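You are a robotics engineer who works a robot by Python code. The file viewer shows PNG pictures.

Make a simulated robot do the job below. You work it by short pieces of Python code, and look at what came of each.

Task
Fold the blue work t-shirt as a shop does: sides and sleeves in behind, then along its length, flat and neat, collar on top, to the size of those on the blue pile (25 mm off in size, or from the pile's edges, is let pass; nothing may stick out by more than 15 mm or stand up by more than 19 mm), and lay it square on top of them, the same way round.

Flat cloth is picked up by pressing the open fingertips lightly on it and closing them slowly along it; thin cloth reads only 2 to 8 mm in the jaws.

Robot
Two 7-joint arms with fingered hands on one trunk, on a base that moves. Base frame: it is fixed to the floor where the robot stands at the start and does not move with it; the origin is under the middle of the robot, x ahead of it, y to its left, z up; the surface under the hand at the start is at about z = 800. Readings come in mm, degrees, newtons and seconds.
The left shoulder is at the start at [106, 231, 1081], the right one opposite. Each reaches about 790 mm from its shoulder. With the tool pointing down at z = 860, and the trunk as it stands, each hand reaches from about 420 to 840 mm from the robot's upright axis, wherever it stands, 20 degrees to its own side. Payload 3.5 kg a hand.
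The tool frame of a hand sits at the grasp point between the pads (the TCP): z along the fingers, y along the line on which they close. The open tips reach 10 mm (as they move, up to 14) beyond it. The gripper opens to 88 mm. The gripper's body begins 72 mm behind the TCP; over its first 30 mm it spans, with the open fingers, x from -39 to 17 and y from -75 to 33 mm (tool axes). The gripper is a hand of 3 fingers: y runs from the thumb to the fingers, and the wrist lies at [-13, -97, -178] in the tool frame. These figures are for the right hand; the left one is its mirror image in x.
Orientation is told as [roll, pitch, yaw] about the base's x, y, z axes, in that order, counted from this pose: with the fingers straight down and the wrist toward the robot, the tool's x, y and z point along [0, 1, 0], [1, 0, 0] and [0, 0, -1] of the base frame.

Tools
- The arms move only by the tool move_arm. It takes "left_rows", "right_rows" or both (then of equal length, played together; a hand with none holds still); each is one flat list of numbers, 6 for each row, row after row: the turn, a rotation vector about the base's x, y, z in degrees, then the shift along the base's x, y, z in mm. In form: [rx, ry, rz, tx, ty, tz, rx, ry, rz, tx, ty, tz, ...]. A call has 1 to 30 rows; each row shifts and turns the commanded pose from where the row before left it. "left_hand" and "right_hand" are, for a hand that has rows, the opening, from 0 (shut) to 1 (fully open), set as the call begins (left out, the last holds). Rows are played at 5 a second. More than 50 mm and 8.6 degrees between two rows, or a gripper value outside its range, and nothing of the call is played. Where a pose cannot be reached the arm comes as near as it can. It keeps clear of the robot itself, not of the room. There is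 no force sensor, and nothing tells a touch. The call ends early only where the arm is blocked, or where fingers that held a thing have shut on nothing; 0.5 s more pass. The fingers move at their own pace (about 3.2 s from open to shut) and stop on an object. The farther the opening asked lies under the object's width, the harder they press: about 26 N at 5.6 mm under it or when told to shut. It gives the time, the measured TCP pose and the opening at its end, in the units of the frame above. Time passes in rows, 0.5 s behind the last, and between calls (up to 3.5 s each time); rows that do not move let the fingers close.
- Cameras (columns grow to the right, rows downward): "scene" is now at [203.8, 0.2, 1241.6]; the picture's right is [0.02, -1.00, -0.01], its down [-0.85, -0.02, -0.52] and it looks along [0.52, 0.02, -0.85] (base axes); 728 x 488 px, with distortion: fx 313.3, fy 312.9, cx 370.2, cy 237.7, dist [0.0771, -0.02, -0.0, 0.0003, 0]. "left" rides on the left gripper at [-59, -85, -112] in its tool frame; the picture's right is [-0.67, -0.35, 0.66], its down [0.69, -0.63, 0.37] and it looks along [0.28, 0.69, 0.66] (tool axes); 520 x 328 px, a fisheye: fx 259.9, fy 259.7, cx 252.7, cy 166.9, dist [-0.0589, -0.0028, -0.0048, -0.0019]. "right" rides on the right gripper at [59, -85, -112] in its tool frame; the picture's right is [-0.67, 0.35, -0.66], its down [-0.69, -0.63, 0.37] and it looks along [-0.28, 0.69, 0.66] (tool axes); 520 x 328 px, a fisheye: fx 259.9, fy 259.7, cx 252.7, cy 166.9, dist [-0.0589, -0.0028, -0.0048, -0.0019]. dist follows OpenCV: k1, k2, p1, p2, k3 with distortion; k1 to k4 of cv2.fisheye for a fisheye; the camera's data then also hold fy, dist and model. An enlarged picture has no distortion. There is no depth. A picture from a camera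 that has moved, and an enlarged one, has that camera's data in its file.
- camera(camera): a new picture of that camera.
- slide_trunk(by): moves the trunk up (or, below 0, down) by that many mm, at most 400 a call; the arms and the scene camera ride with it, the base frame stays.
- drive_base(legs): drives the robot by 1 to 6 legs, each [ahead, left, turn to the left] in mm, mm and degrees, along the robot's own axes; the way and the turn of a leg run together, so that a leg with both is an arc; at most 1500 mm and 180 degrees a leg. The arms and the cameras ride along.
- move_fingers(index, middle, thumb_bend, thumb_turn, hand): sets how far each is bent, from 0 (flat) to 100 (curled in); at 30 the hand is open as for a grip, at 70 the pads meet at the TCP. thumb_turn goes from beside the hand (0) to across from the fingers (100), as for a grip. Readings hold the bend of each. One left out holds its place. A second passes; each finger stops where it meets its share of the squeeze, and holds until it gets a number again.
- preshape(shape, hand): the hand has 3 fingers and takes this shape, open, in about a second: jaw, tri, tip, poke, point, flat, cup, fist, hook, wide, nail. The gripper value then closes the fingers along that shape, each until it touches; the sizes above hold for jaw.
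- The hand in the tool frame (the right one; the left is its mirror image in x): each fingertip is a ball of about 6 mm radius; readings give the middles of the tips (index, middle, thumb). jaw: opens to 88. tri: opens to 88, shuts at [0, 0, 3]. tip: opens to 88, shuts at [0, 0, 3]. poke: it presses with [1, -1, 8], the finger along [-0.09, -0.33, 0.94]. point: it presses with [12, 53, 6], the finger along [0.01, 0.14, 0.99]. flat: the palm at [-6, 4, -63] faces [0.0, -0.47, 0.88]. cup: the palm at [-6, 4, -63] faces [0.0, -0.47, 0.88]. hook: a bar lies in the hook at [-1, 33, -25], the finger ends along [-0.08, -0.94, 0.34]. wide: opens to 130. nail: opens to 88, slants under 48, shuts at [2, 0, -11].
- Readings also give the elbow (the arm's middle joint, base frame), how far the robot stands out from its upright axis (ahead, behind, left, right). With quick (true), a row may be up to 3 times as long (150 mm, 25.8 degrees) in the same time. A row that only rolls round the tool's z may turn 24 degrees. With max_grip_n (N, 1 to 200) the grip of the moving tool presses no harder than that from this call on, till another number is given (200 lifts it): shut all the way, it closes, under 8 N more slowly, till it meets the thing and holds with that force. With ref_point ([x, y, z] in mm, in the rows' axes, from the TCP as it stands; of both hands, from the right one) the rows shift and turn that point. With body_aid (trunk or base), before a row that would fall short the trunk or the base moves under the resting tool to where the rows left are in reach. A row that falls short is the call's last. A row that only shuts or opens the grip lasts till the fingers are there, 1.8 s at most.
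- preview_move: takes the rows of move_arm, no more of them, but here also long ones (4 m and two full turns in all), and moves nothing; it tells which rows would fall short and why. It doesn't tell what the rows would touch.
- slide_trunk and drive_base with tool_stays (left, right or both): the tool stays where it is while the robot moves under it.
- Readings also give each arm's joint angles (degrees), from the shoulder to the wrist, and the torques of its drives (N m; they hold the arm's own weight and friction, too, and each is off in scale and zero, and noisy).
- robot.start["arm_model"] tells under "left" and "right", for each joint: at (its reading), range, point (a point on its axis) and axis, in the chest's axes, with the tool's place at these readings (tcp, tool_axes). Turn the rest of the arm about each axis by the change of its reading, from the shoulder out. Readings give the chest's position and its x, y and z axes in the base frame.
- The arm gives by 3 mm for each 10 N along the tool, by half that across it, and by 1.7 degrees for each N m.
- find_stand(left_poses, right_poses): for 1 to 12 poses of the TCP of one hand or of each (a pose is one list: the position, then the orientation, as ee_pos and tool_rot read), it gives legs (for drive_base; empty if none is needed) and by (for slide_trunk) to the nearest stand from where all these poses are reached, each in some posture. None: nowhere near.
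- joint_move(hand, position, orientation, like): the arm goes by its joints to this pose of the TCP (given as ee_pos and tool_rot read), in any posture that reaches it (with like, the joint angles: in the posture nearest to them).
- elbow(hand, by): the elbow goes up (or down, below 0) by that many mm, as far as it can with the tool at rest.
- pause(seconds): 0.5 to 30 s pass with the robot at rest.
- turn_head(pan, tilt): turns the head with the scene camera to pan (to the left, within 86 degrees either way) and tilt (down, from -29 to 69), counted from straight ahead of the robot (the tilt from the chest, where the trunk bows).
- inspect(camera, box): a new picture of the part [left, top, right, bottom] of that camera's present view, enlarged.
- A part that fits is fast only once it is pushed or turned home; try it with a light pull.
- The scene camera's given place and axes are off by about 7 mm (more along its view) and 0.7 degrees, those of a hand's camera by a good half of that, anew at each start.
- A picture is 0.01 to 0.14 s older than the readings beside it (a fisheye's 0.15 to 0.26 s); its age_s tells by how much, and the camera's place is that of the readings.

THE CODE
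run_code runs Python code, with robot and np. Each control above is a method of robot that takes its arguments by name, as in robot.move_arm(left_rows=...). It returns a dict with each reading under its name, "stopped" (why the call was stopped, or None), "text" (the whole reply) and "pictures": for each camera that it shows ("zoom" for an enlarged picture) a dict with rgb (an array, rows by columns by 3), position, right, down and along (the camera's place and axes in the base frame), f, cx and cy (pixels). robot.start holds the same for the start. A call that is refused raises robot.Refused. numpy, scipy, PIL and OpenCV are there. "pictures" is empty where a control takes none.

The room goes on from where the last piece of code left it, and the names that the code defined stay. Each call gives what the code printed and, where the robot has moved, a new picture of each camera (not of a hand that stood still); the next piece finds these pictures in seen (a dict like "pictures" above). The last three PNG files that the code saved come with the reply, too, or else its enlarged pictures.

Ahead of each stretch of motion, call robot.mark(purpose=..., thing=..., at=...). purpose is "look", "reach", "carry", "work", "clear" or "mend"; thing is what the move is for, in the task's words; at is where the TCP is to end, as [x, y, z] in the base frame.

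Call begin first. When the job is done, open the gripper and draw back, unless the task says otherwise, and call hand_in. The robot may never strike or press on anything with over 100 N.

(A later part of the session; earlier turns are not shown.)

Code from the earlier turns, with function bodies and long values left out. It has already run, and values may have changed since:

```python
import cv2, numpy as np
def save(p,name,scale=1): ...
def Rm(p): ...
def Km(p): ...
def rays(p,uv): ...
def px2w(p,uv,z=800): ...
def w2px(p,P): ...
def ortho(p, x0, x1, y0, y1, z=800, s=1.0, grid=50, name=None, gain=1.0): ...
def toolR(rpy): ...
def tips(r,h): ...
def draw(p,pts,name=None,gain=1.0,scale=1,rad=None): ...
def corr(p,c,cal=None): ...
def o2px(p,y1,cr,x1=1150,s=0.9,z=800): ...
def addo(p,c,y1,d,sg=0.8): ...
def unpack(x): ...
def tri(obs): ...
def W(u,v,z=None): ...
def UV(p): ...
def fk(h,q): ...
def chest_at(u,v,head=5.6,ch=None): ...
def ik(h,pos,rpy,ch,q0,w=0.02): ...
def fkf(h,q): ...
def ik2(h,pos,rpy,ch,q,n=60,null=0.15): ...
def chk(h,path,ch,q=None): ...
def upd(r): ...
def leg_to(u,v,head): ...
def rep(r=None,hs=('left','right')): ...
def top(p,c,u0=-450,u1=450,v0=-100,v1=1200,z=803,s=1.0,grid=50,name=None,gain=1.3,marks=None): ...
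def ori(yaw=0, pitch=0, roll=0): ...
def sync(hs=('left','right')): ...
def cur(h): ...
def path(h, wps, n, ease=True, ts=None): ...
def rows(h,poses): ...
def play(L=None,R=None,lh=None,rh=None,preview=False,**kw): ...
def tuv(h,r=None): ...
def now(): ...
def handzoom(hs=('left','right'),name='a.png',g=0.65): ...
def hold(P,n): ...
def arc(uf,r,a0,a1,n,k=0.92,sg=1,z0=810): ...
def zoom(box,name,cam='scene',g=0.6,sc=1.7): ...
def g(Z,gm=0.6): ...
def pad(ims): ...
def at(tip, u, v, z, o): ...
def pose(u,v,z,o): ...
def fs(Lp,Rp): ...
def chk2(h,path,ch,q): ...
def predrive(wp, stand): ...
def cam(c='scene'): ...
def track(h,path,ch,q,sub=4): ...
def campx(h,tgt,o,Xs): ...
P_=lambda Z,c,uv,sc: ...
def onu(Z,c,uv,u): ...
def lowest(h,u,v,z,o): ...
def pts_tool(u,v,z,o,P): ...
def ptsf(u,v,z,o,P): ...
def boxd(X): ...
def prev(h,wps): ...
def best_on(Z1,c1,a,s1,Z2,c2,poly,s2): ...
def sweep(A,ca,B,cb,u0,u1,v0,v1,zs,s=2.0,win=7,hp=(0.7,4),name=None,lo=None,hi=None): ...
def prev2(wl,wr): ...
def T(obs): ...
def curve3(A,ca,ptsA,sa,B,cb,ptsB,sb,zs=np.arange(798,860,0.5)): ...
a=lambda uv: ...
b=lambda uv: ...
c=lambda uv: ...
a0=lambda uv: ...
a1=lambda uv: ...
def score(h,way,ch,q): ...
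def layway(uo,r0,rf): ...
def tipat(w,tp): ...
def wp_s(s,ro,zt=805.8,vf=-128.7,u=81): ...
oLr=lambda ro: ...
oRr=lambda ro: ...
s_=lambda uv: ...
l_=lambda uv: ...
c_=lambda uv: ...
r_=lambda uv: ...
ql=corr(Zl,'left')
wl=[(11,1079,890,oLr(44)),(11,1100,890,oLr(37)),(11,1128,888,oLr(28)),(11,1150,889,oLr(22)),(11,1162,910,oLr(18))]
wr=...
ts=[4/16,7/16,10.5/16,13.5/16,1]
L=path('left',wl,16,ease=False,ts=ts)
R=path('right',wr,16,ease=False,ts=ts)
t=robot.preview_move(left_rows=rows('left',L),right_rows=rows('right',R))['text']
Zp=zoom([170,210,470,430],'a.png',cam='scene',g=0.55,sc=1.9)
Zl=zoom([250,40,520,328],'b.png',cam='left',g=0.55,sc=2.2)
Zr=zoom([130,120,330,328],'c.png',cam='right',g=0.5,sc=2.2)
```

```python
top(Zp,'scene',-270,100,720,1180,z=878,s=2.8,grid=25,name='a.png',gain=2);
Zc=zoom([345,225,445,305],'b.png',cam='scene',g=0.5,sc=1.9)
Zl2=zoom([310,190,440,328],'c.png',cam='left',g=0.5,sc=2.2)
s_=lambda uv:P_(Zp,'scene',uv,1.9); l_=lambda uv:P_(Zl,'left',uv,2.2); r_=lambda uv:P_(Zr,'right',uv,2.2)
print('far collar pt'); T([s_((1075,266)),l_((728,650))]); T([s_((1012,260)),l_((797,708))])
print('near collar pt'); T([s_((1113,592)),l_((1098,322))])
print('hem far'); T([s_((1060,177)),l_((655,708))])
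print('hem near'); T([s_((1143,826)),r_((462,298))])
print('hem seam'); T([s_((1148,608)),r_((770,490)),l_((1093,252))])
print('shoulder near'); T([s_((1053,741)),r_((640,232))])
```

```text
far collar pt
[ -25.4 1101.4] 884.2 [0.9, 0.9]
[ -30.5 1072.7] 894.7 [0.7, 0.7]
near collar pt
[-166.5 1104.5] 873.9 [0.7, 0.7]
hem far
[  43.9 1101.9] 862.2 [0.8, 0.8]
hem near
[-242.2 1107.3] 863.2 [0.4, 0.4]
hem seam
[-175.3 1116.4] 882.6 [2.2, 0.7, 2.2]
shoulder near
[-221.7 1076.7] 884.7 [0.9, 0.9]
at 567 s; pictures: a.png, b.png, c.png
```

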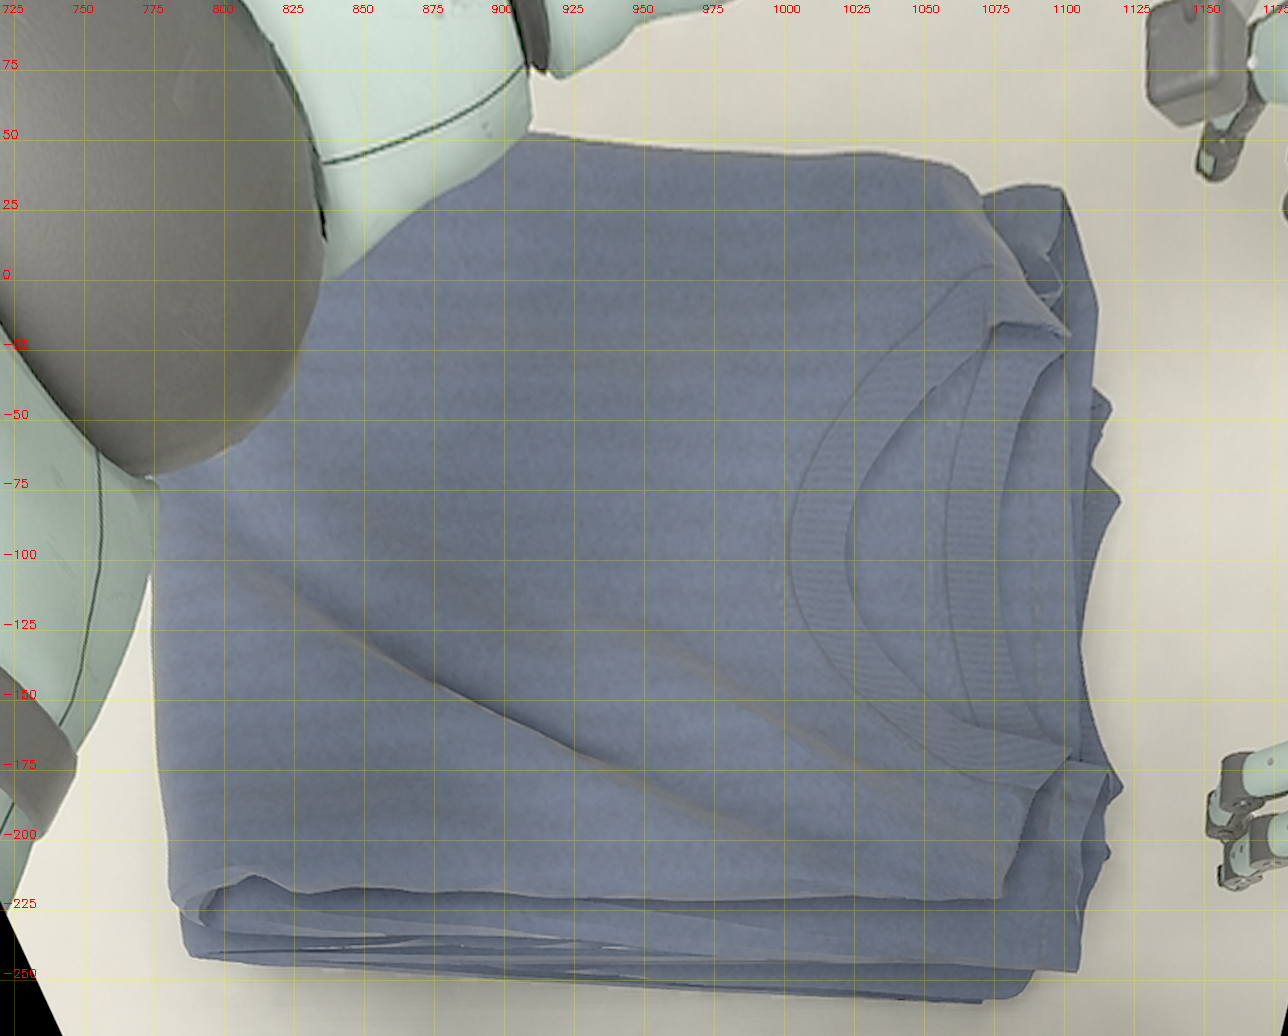

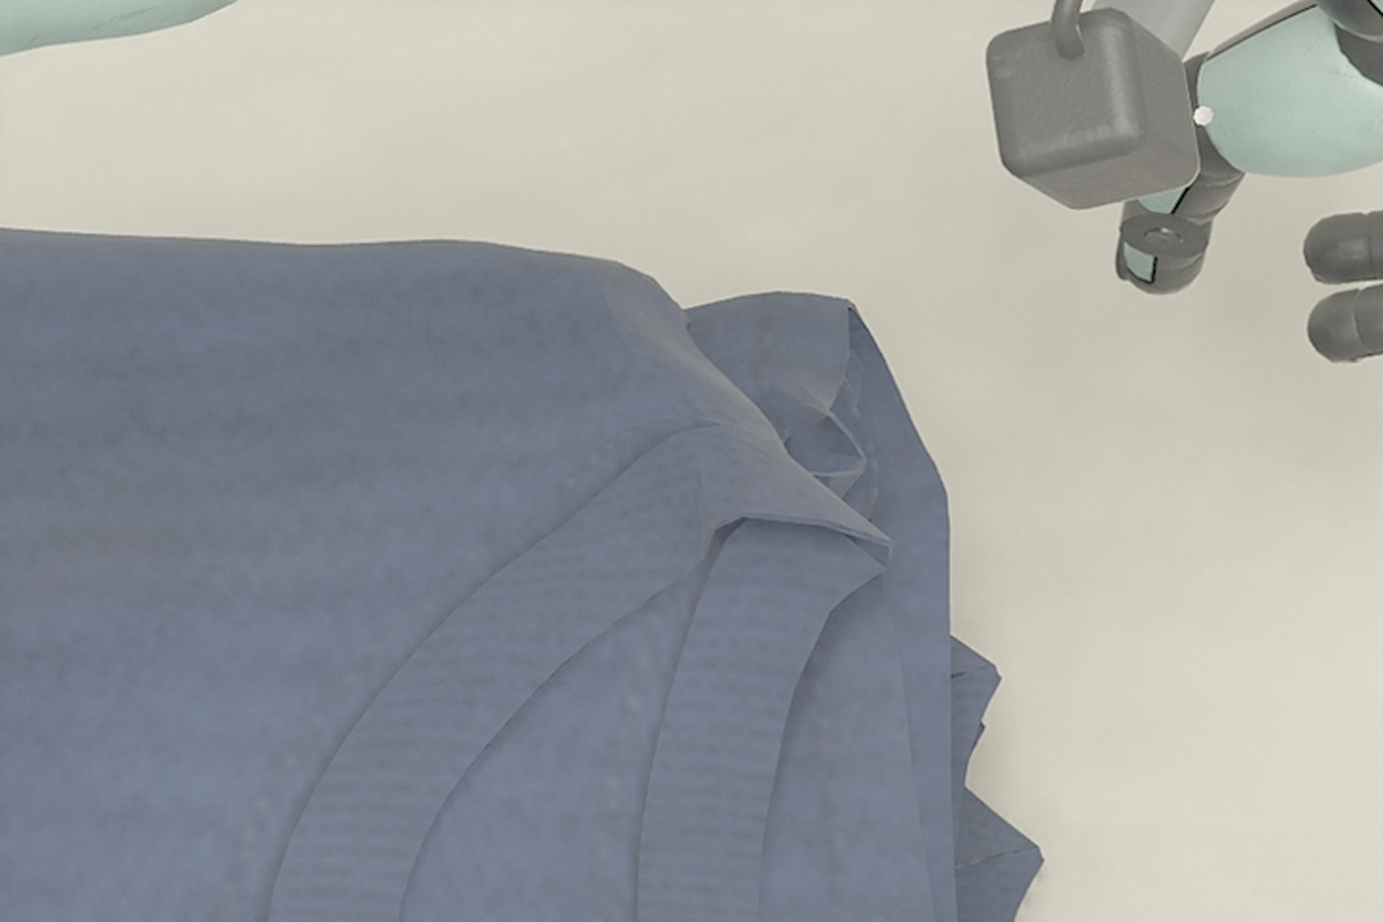

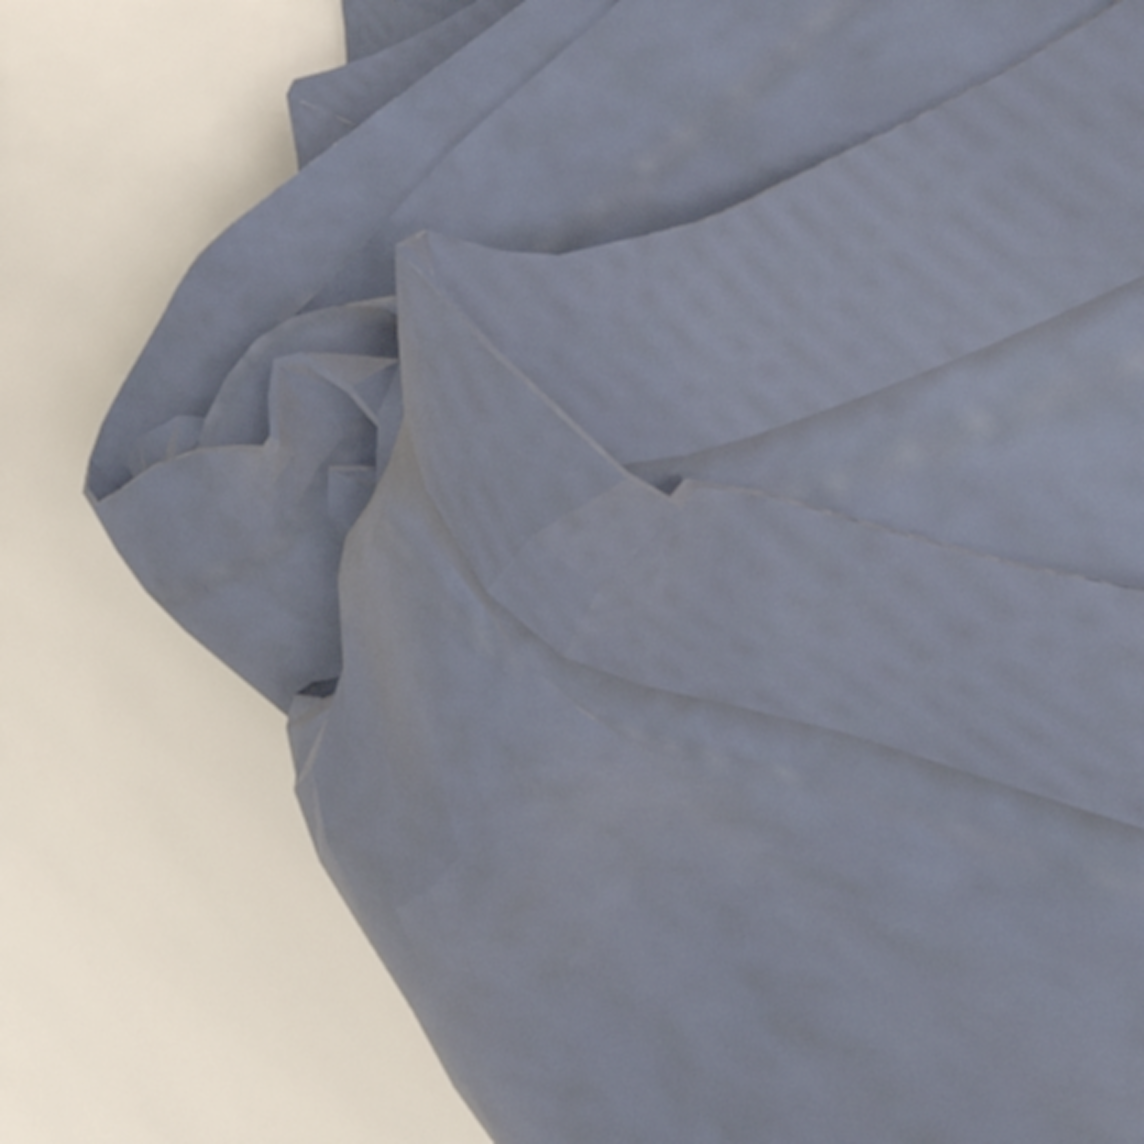

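```python
Zr1=zoom([180,150,290,250],'a.png',cam='right',g=0.45,sc=2.2)
Zr2=zoom([280,240,370,328],'b.png',cam='right',g=0.45,sc=2.2)
Zc2=zoom([360,340,450,415],'c.png',cam='scene',g=0.5,sc=1.9)
```

```text
at 567 s; pictures: a.png, b.png, c.png
```

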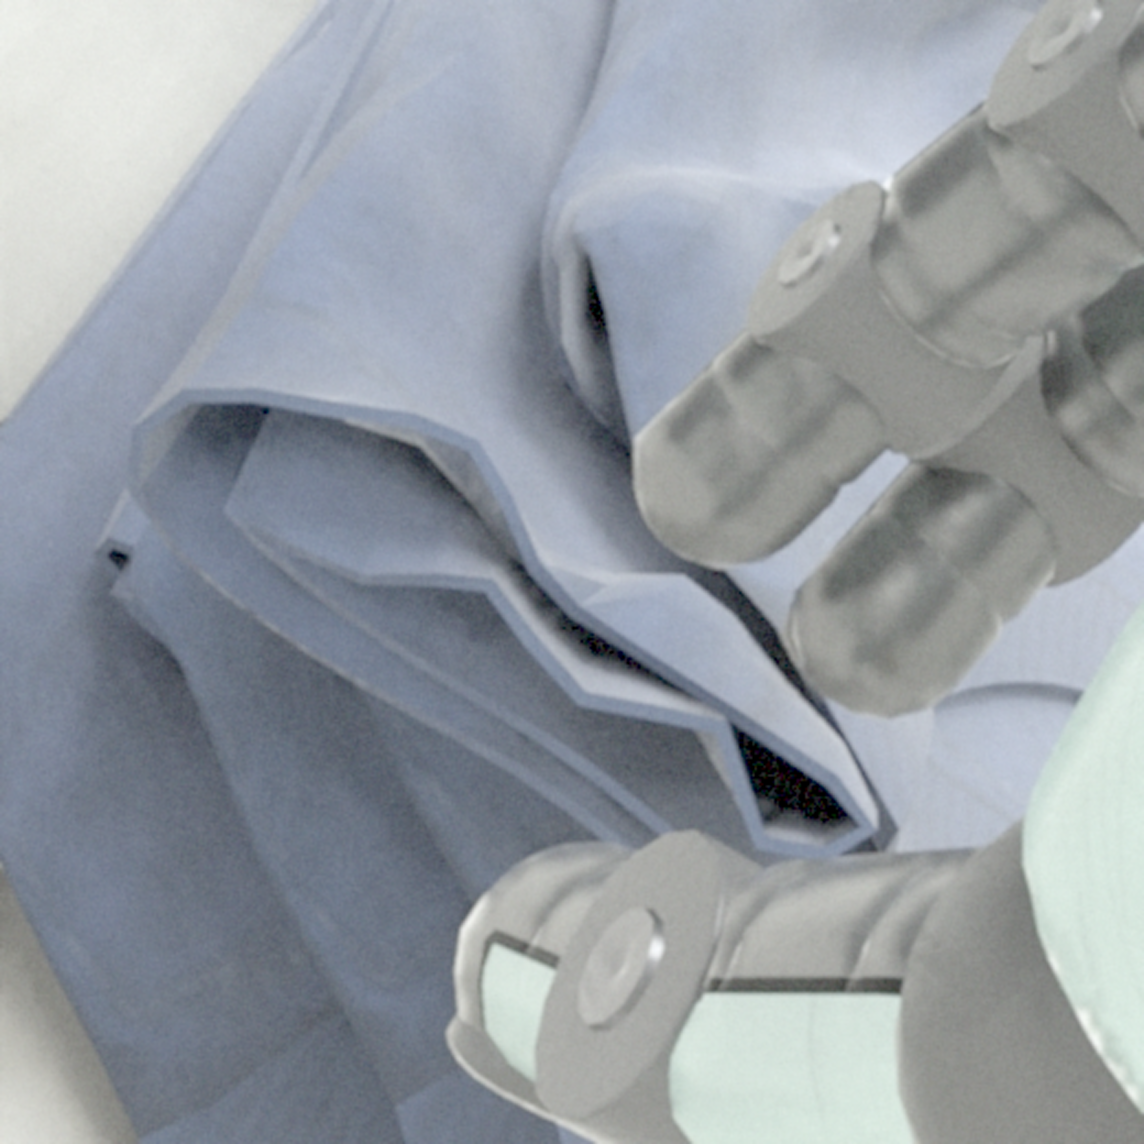

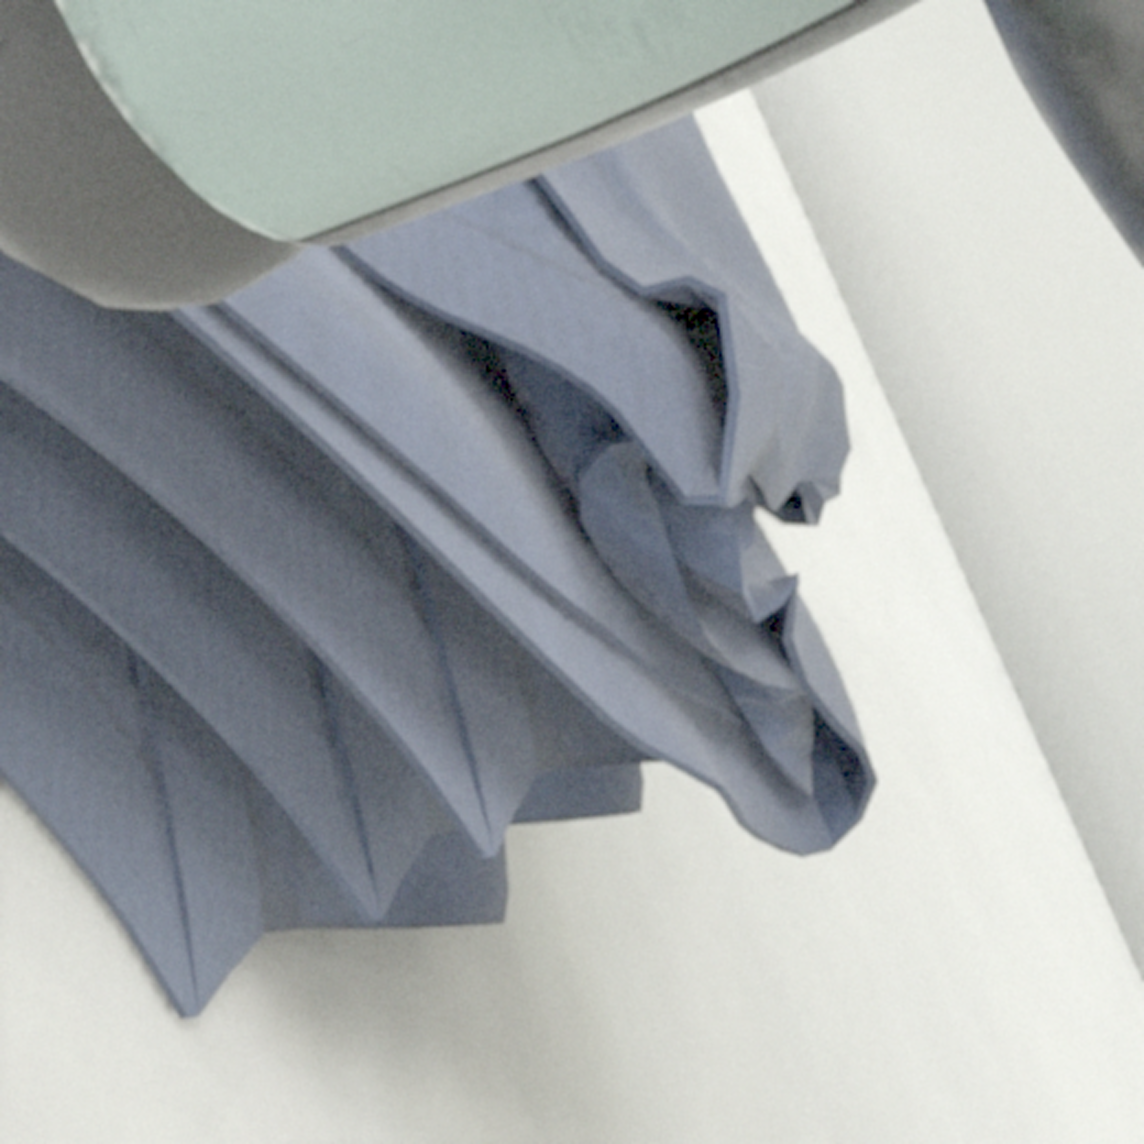

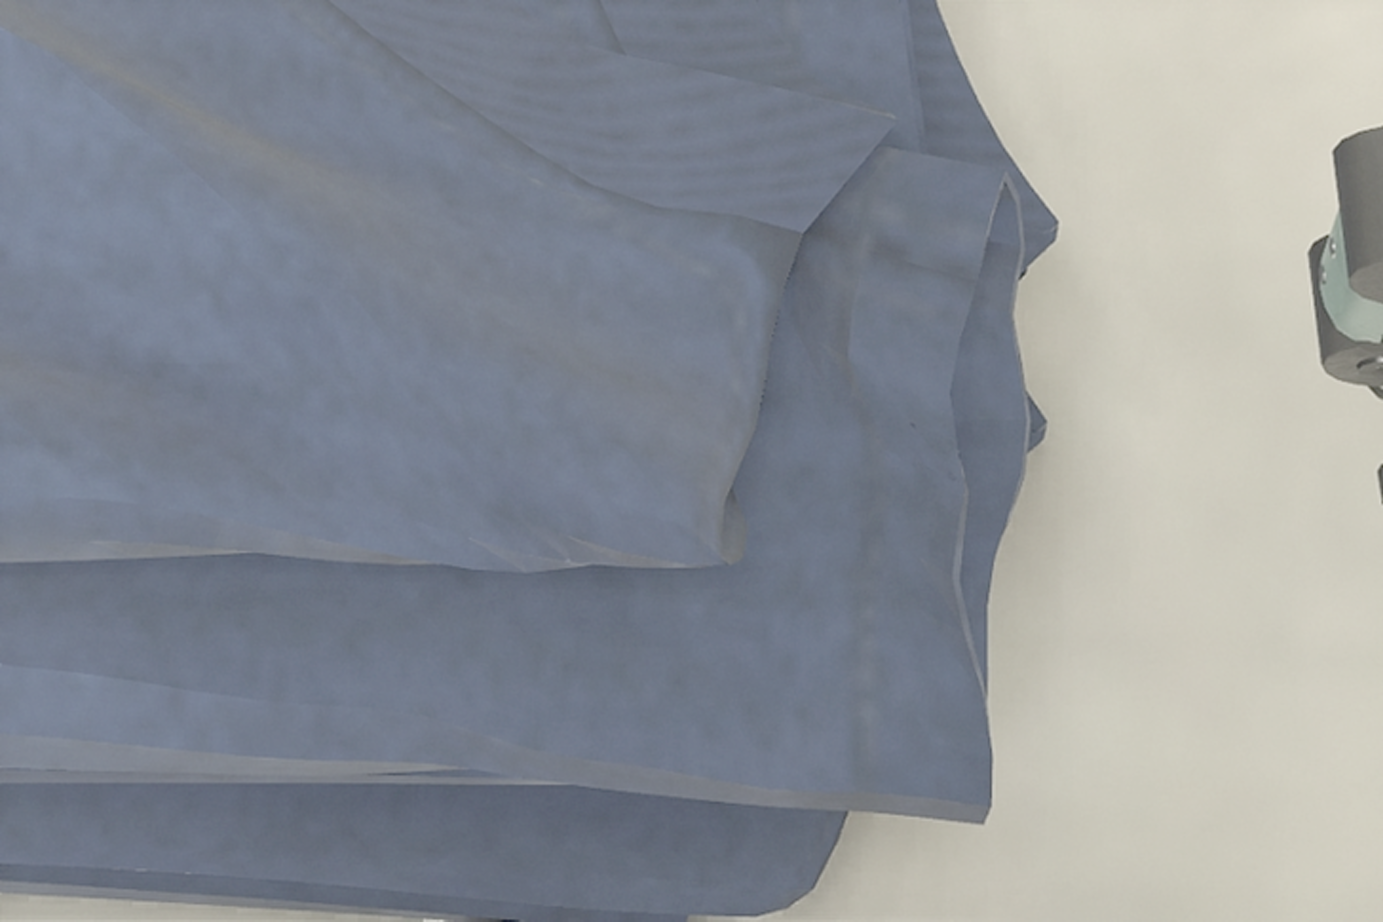

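```python
c_=lambda uv:P_(Zc2,'scene',uv,1.9); r_=lambda uv:P_(Zr1,'right',uv,2.2)
print('near sh top'); T([c_((722,555)),r_((580,232))])
print('near sh low'); T([c_((742,520)),r_((572,345))]); T([c_((735,492)),r_((610,330))])
print('hem edge'); T([c_((967,490)),r_((478,442))]); T([c_((950,395)),r_((545,575))])
print('hem ridge'); T([c_((853,340)),r_((685,577))])
print('collar pt'); T([c_((895,116)),r_((897,835))])
print('sh edge'); curve3(Zc2,'scene',[(745,445),(765,380),(785,290),(802,233)],1.9,Zr1,'right',[(580,232),(610,330),(635,440),(725,570),(790,650),(830,715)],2.2,zs=np.arange(860,900,0.5))
c_=lambda uv:P_(Zc,'scene',uv,1.9); r_=lambda uv:P_(Zr2,'right',uv,2.2); l_=lambda uv:P_(Zl2,'left',uv,2.2)
print('far collar'); T([c_((890,545)),r_((725,500)),l_((398,245))]); T([c_((745,517)),r_((722,295)),l_((672,495))])
print('far sh corner'); T([c_((688,320)),r_((818,522)),l_((290,715))]); T([c_((652,277)),r_((848,440)),l_((297,790))]); T([c_((618,262)),r_((835,372)),l_((320,860))])
print('hem tab'); T([c_((865,458)),r_((797,577)),l_((272,360))]); T([c_((828,410)),r_((785,645)),l_((268,443))])
print('hem corner'); T([c_((850,300)),r_((875,780)),l_((85,490))])
print('sh edge'); curve3(Zc,'scene',[(720,365),(770,425),(800,465)],1.9,Zl2,'left',[(335,690),(340,580),(375,490),(405,420)],2.2,zs=np.arange(860,905,0.5))
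```

```text
near sh top
[-222.2 1076.9] 886.2 [0.2, 0.2]
near sh low
[-215.5 1080.4] 878.9 [0.6, 0.6]
[-213.8 1079.4] 882.3 [0.4, 0.4]
hem edge
[-217.5 1105.6] 880.3 [4.2, 4.2]
[-204.6 1105.7] 875.1 [3.9, 3.9]
hem ridge
[-195.4 1095.2] 877.5 [0.4, 0.4]
collar pt
[-166.9 1103.4] 877.2 [0.5, 0.5]
sh edge
   [-208. 1081.] 879.0 e 0.4
   [-199. 1085.] 876.5 e 0.3
   [-189. 1088.] 876.5 e 0.1
   [-182. 1090.] 877.0 e 0.7
far collar
[ -27.9 1101.7] 889.6 [1.6, 0.6, 1.3]
[ -30.6 1076.2] 899.7 [0.5, 1.2, 1.1]
far sh corner
[  26.3 1071.6] 882.5 [1.9, 0.6, 1.4]
[  25.4 1065.6] 892.3 [1.3, 2.1, 3.3]
[  24.5 1059.1] 896.1 [0.9, 4.9, 5.4]
hem tab
[  -7.2 1100.2] 887.5 [2.8, 1.1, 2.3]
[   8.8 1095.3] 877.3 [1.0, 2.0, 1.3]
hem corner
[  35.7 1101.9] 874.6 [1.6, 0.5, 2.1]
sh edge
   [  16. 1076.] 880.0 e 0.3
   [   2. 1084.] 881.0 e 0.2
   [  -8. 1088.] 883.5 e 0.5
at 567 s; pictures: none, as the robot has not moved
```

```python
oR=ori(90,0,20); oL=ori(-90,-8,28)
thR=np.array([0,-19.2,3.2]); fR=np.array([-2.3,18.2,3.4]); fL=np.array([2.2,20,3.3]); thL=np.array([0,-21,2.6])
gr=at(thR,-210.5,1091,877.5,oR); gl=at(fL,14,1087.5,879,oL)
print(np.round(gr[:3],1),tipat(gr,fR),np.round(gl[:3],1),tipat(gl,thL))
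wr=[(gr[0]-2,gr[1]+30,909,ori(90,0,21)),(gr[0],gr[1]+5,900,oR),gr]; wl=[(gl[0],gl[1]+32,912,ori(-90,-10,25)),(gl[0],gl[1]+6,905,oL),gl]
ts=[0.45,0.72,1]
L=path('left',wl,11,ts=ts); R=path('right',wr,11,ts=ts)
t=robot.preview_move(left_rows=rows('left',L),right_rows=rows('right',R))['text']; print(t[:60])
assert t.startswith('every row')
robot.mark(purpose='reach',thing="blue t-shirt's shoulders, to draw the top half over the hem",at=W(*gr[:3]).tolist())
r=play(L,R,lh=0.32,rh=0.28)
print(tuv('left'),tips(r,'left')[:,2]); print(tuv('right'),tips(r,'right')[:,2])
Zr1=zoom([180,150,370,328],'a.png',cam='right',g=0.45,sc=2.2)
Zl1=zoom([190,130,380,320],'b.png',cam='left',g=0.5,sc=2.2)
Zc2=zoom([340,220,480,420],'c.png',cam='scene',g=0.5,sc=1.9)
```

```text
[-210.5 1074.1  887.1] [-208.2 1055.8  890.1] [  11.4 1071.2  891. ] [  11.7 1051.5  898.6]
every row is in reach
left fingertips at the last pose, as n
t 569.4 stopped None base [-527.5 1017.6] 6.5 chest 1146.6
  left [  11.  1071.6] 890.9 [7.9, 27.9, -84.3] w 28.1 q [90.4, 13.8, -71.3, 60.2, 106.6, -90.7, -3.9] tq [14.03, 2.93, 5.98, 0.08, 0.24, 0.1, 0.07]
  right [-209.7 1074.6] 887.6 [-0.1, -19.9, 95.6] w 22.5 q [92.8, 68.1, -112.8, 133.5, 25.9, 0.9, 41.9] tq [9.98, 4.35, 3.09, 1.3, 0.03, 0.37, 0.03]
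   left meas-cmd [-0.3 -0.4 -0.1] tips [[-5.5, 20.4, 2.6], [10.5, 20.6, 3.0], [-0.3, -20.7, 2.3]]
   right meas-cmd [ 0.9 -0.4  0.5] tips [[4.8, 17.9, 4.2], [-9.3, 17.9, 2.7], [0.1, -18.7, 2.7]]
[[   5.9 1088.1]
 [  21.8 1089.1]
 [  11.  1052.2]] [878.4 879.9 898.5]
[[-214.5 1056.3]
 [-200.4 1056.8]
 [-209.8 1091.2]] [889.7 891.2 878.7]
at 570 s; pictures: scene, right, left, a.png, b.png, c.png
```

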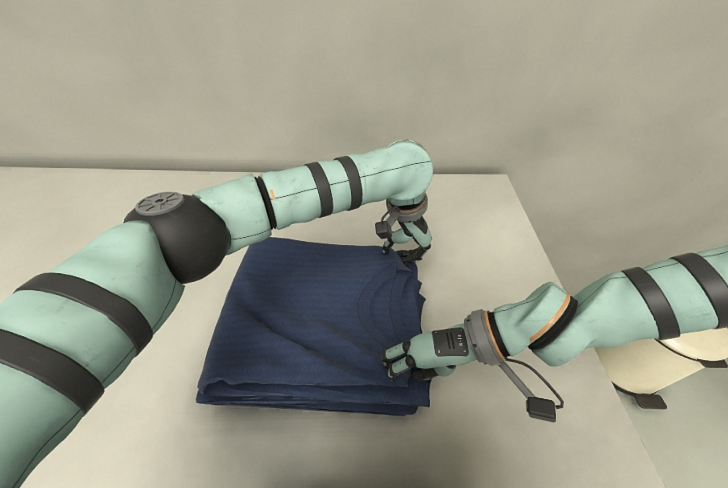

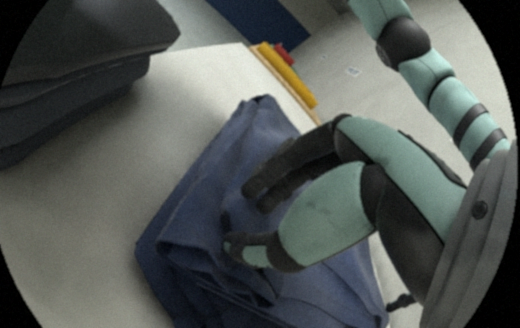

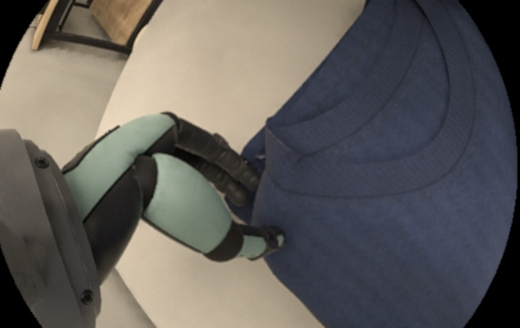

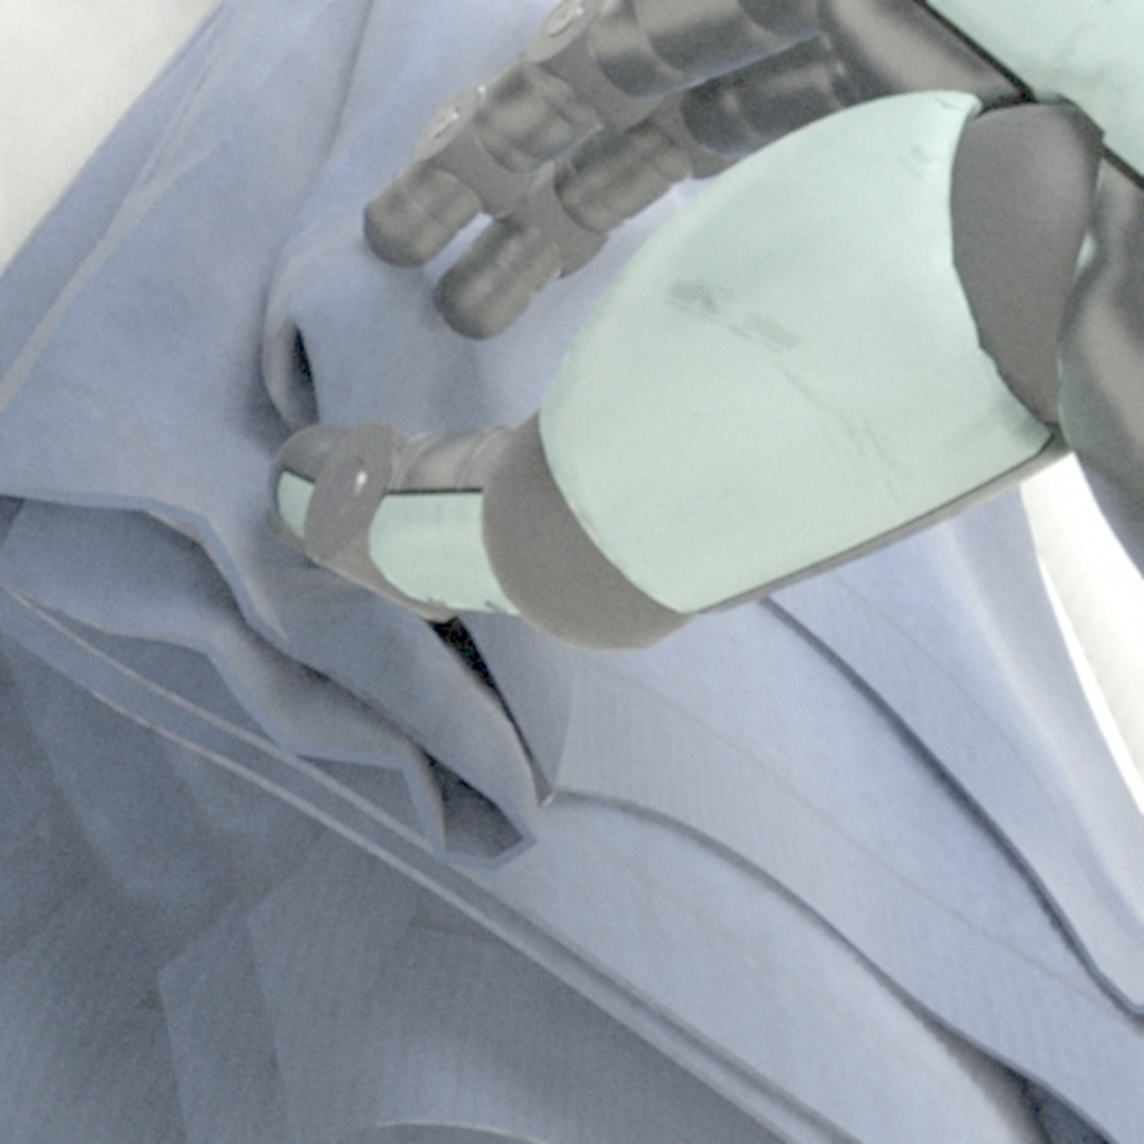

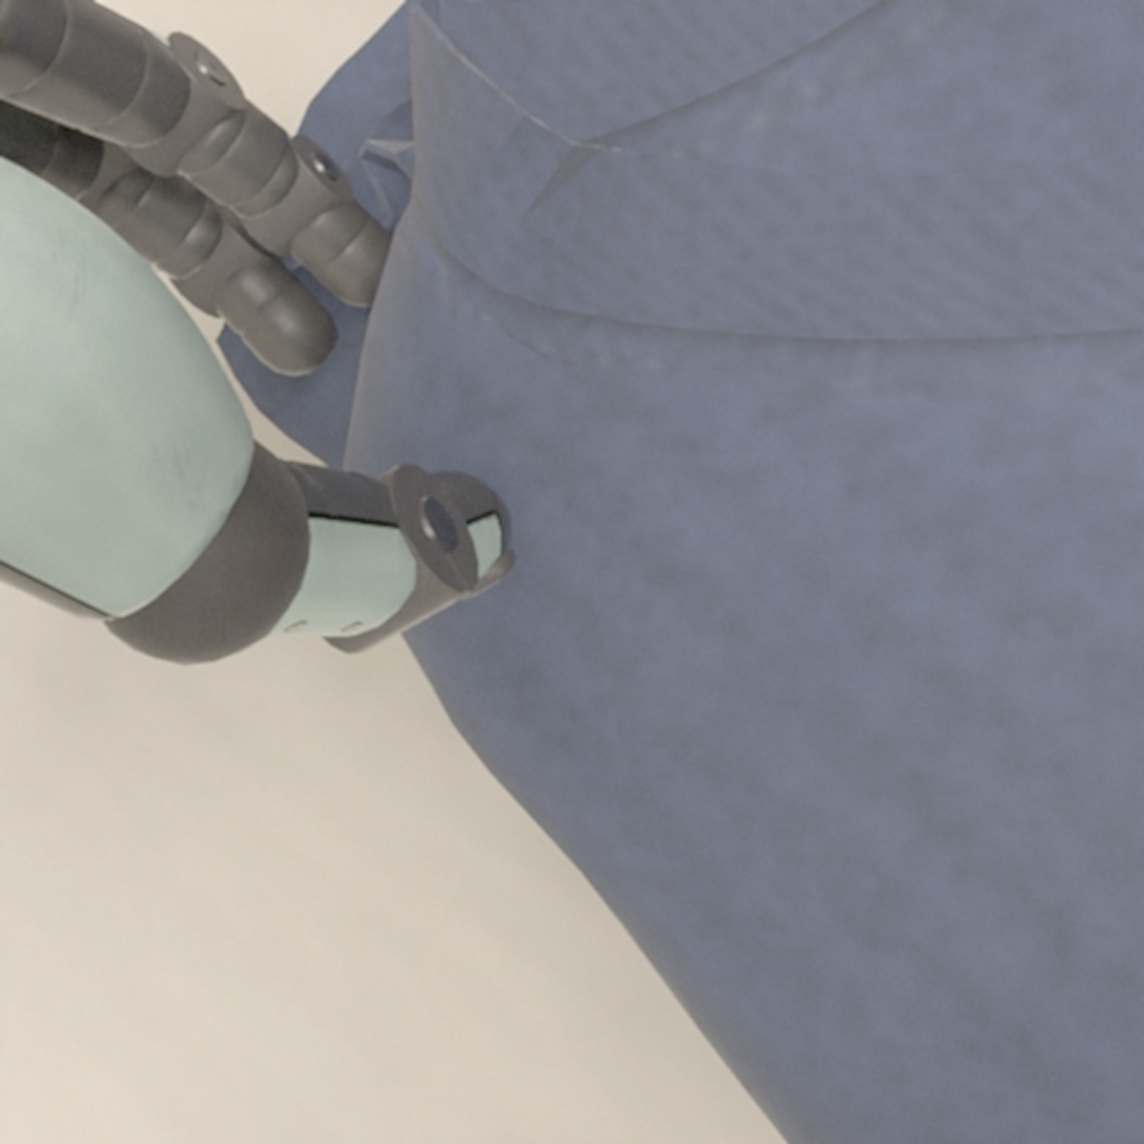

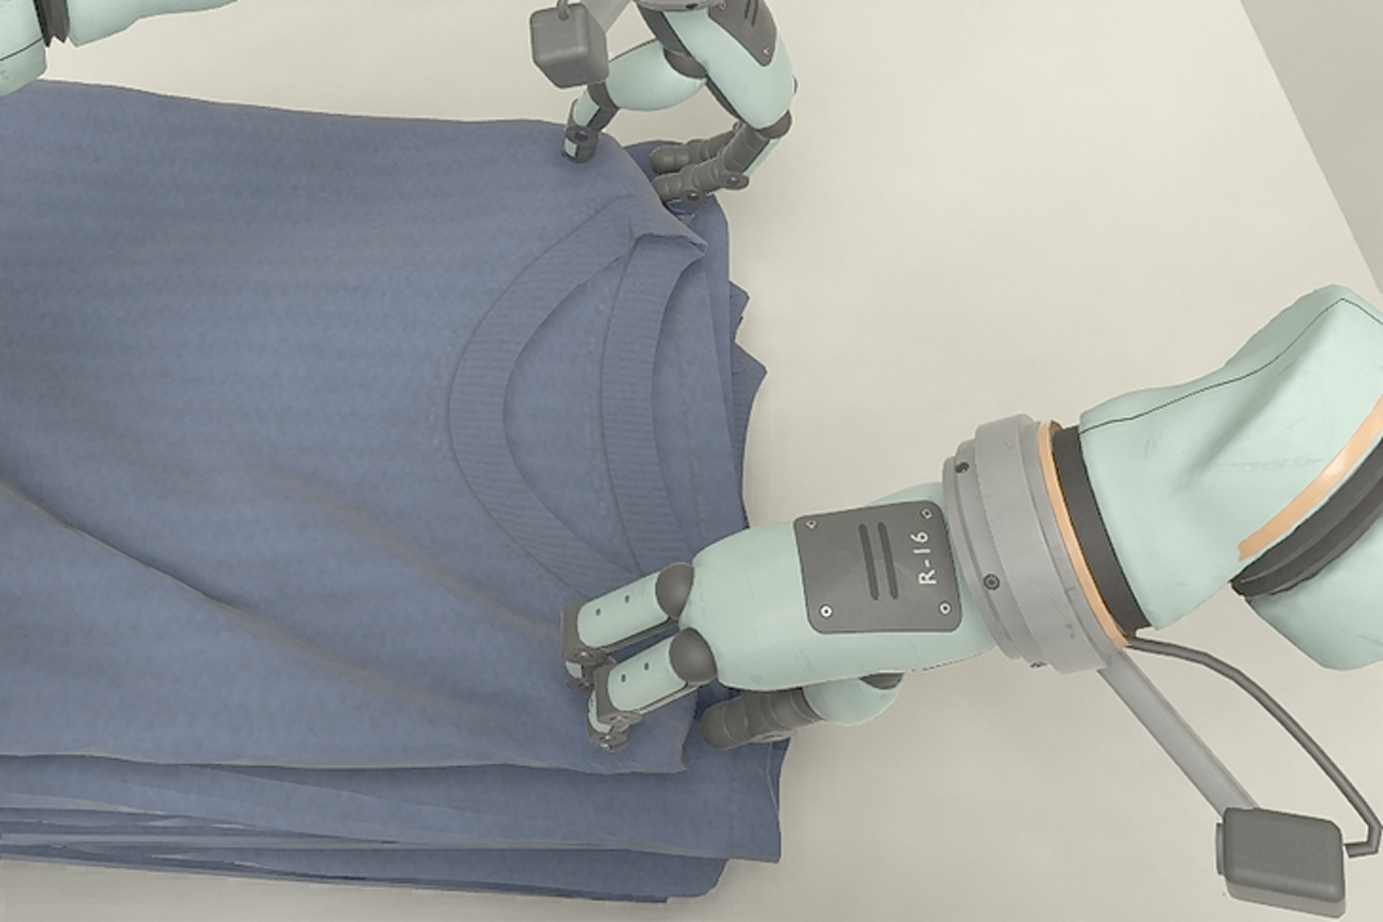

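```python
cl,cr=cur('left'),cur('right')
L=path('left',[(cl[0],cl[1]-1,cl[2]-2.5,None),(cl[0],cl[1]-4,cl[2]-6,None)],5,ease=False,ts=[0.2,1])
R=path('right',[(cr[0]-1,cr[1]-0.5,cr[2]-4,None),(cr[0]-1,cr[1]-4,cr[2]-6,None)],5,ease=False,ts=[0.2,1])
robot.mark(purpose='work',thing="blue t-shirt: pinch both shoulders",at=R[-1][0].tolist())
r=play(hold(L,2),hold(R,2),lh=0,rh=0)
print(tuv('left'),tips(r,'left')[:,2]); print(tuv('right'),tips(r,'right')[:,2])
Zr1=zoom([180,150,370,328],'a.png',cam='right',g=0.45,sc=2.2)
Zl1=zoom([190,130,380,320],'b.png',cam='left',g=0.5,sc=2.2)
Zc2=zoom([340,220,480,420],'c.png',cam='scene',g=0.5,sc=1.9)
```

```text
t 571.5 stopped None base [-527.5 1017.6] 6.5 chest 1146.6
  left [  10.9 1067.6] 884.6 [7.9, 27.9, -84.3] w 0.0 q [89.6, 14.2, -71.4, 60.7, 105.9, -90.2, -4.2] tq [14.31, 2.9, 5.66, 0.44, 0.16, 0.16, 0.11]
  right [-211.2 1070.2] 881.4 [-0.2, -19.9, 95.6] w 0.0 q [90.6, 67.1, -111.3, 133.1, 25.9, -0.5, 41.8] tq [9.51, 4.58, 3.02, 1.22, 0.0, 0.38, 0.02]
   left meas-cmd [-0.5 -0.4 -0.4] tips [[-5.2, 1.7, 4.1], [9.2, 2.3, 4.6], [0.9, -10.2, 3.8]]
   right meas-cmd [ 0.3 -0.1  0.3] tips [[4.3, -2.1, 2.3], [-9.7, -2.0, 3.1], [-2.2, 0.9, 1.8]]
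[[   6.3 1066.8]
 [  20.6 1068. ]
 [  12.3 1056.8]] [879.6 880.6 886.2]
[[-215.5 1071.4]
 [-201.5 1071. ]
 [-209.  1068.7]] [878.5 877.8 880. ]
at 572 s; pictures: scene, right, left, a.png, b.png, c.png
```

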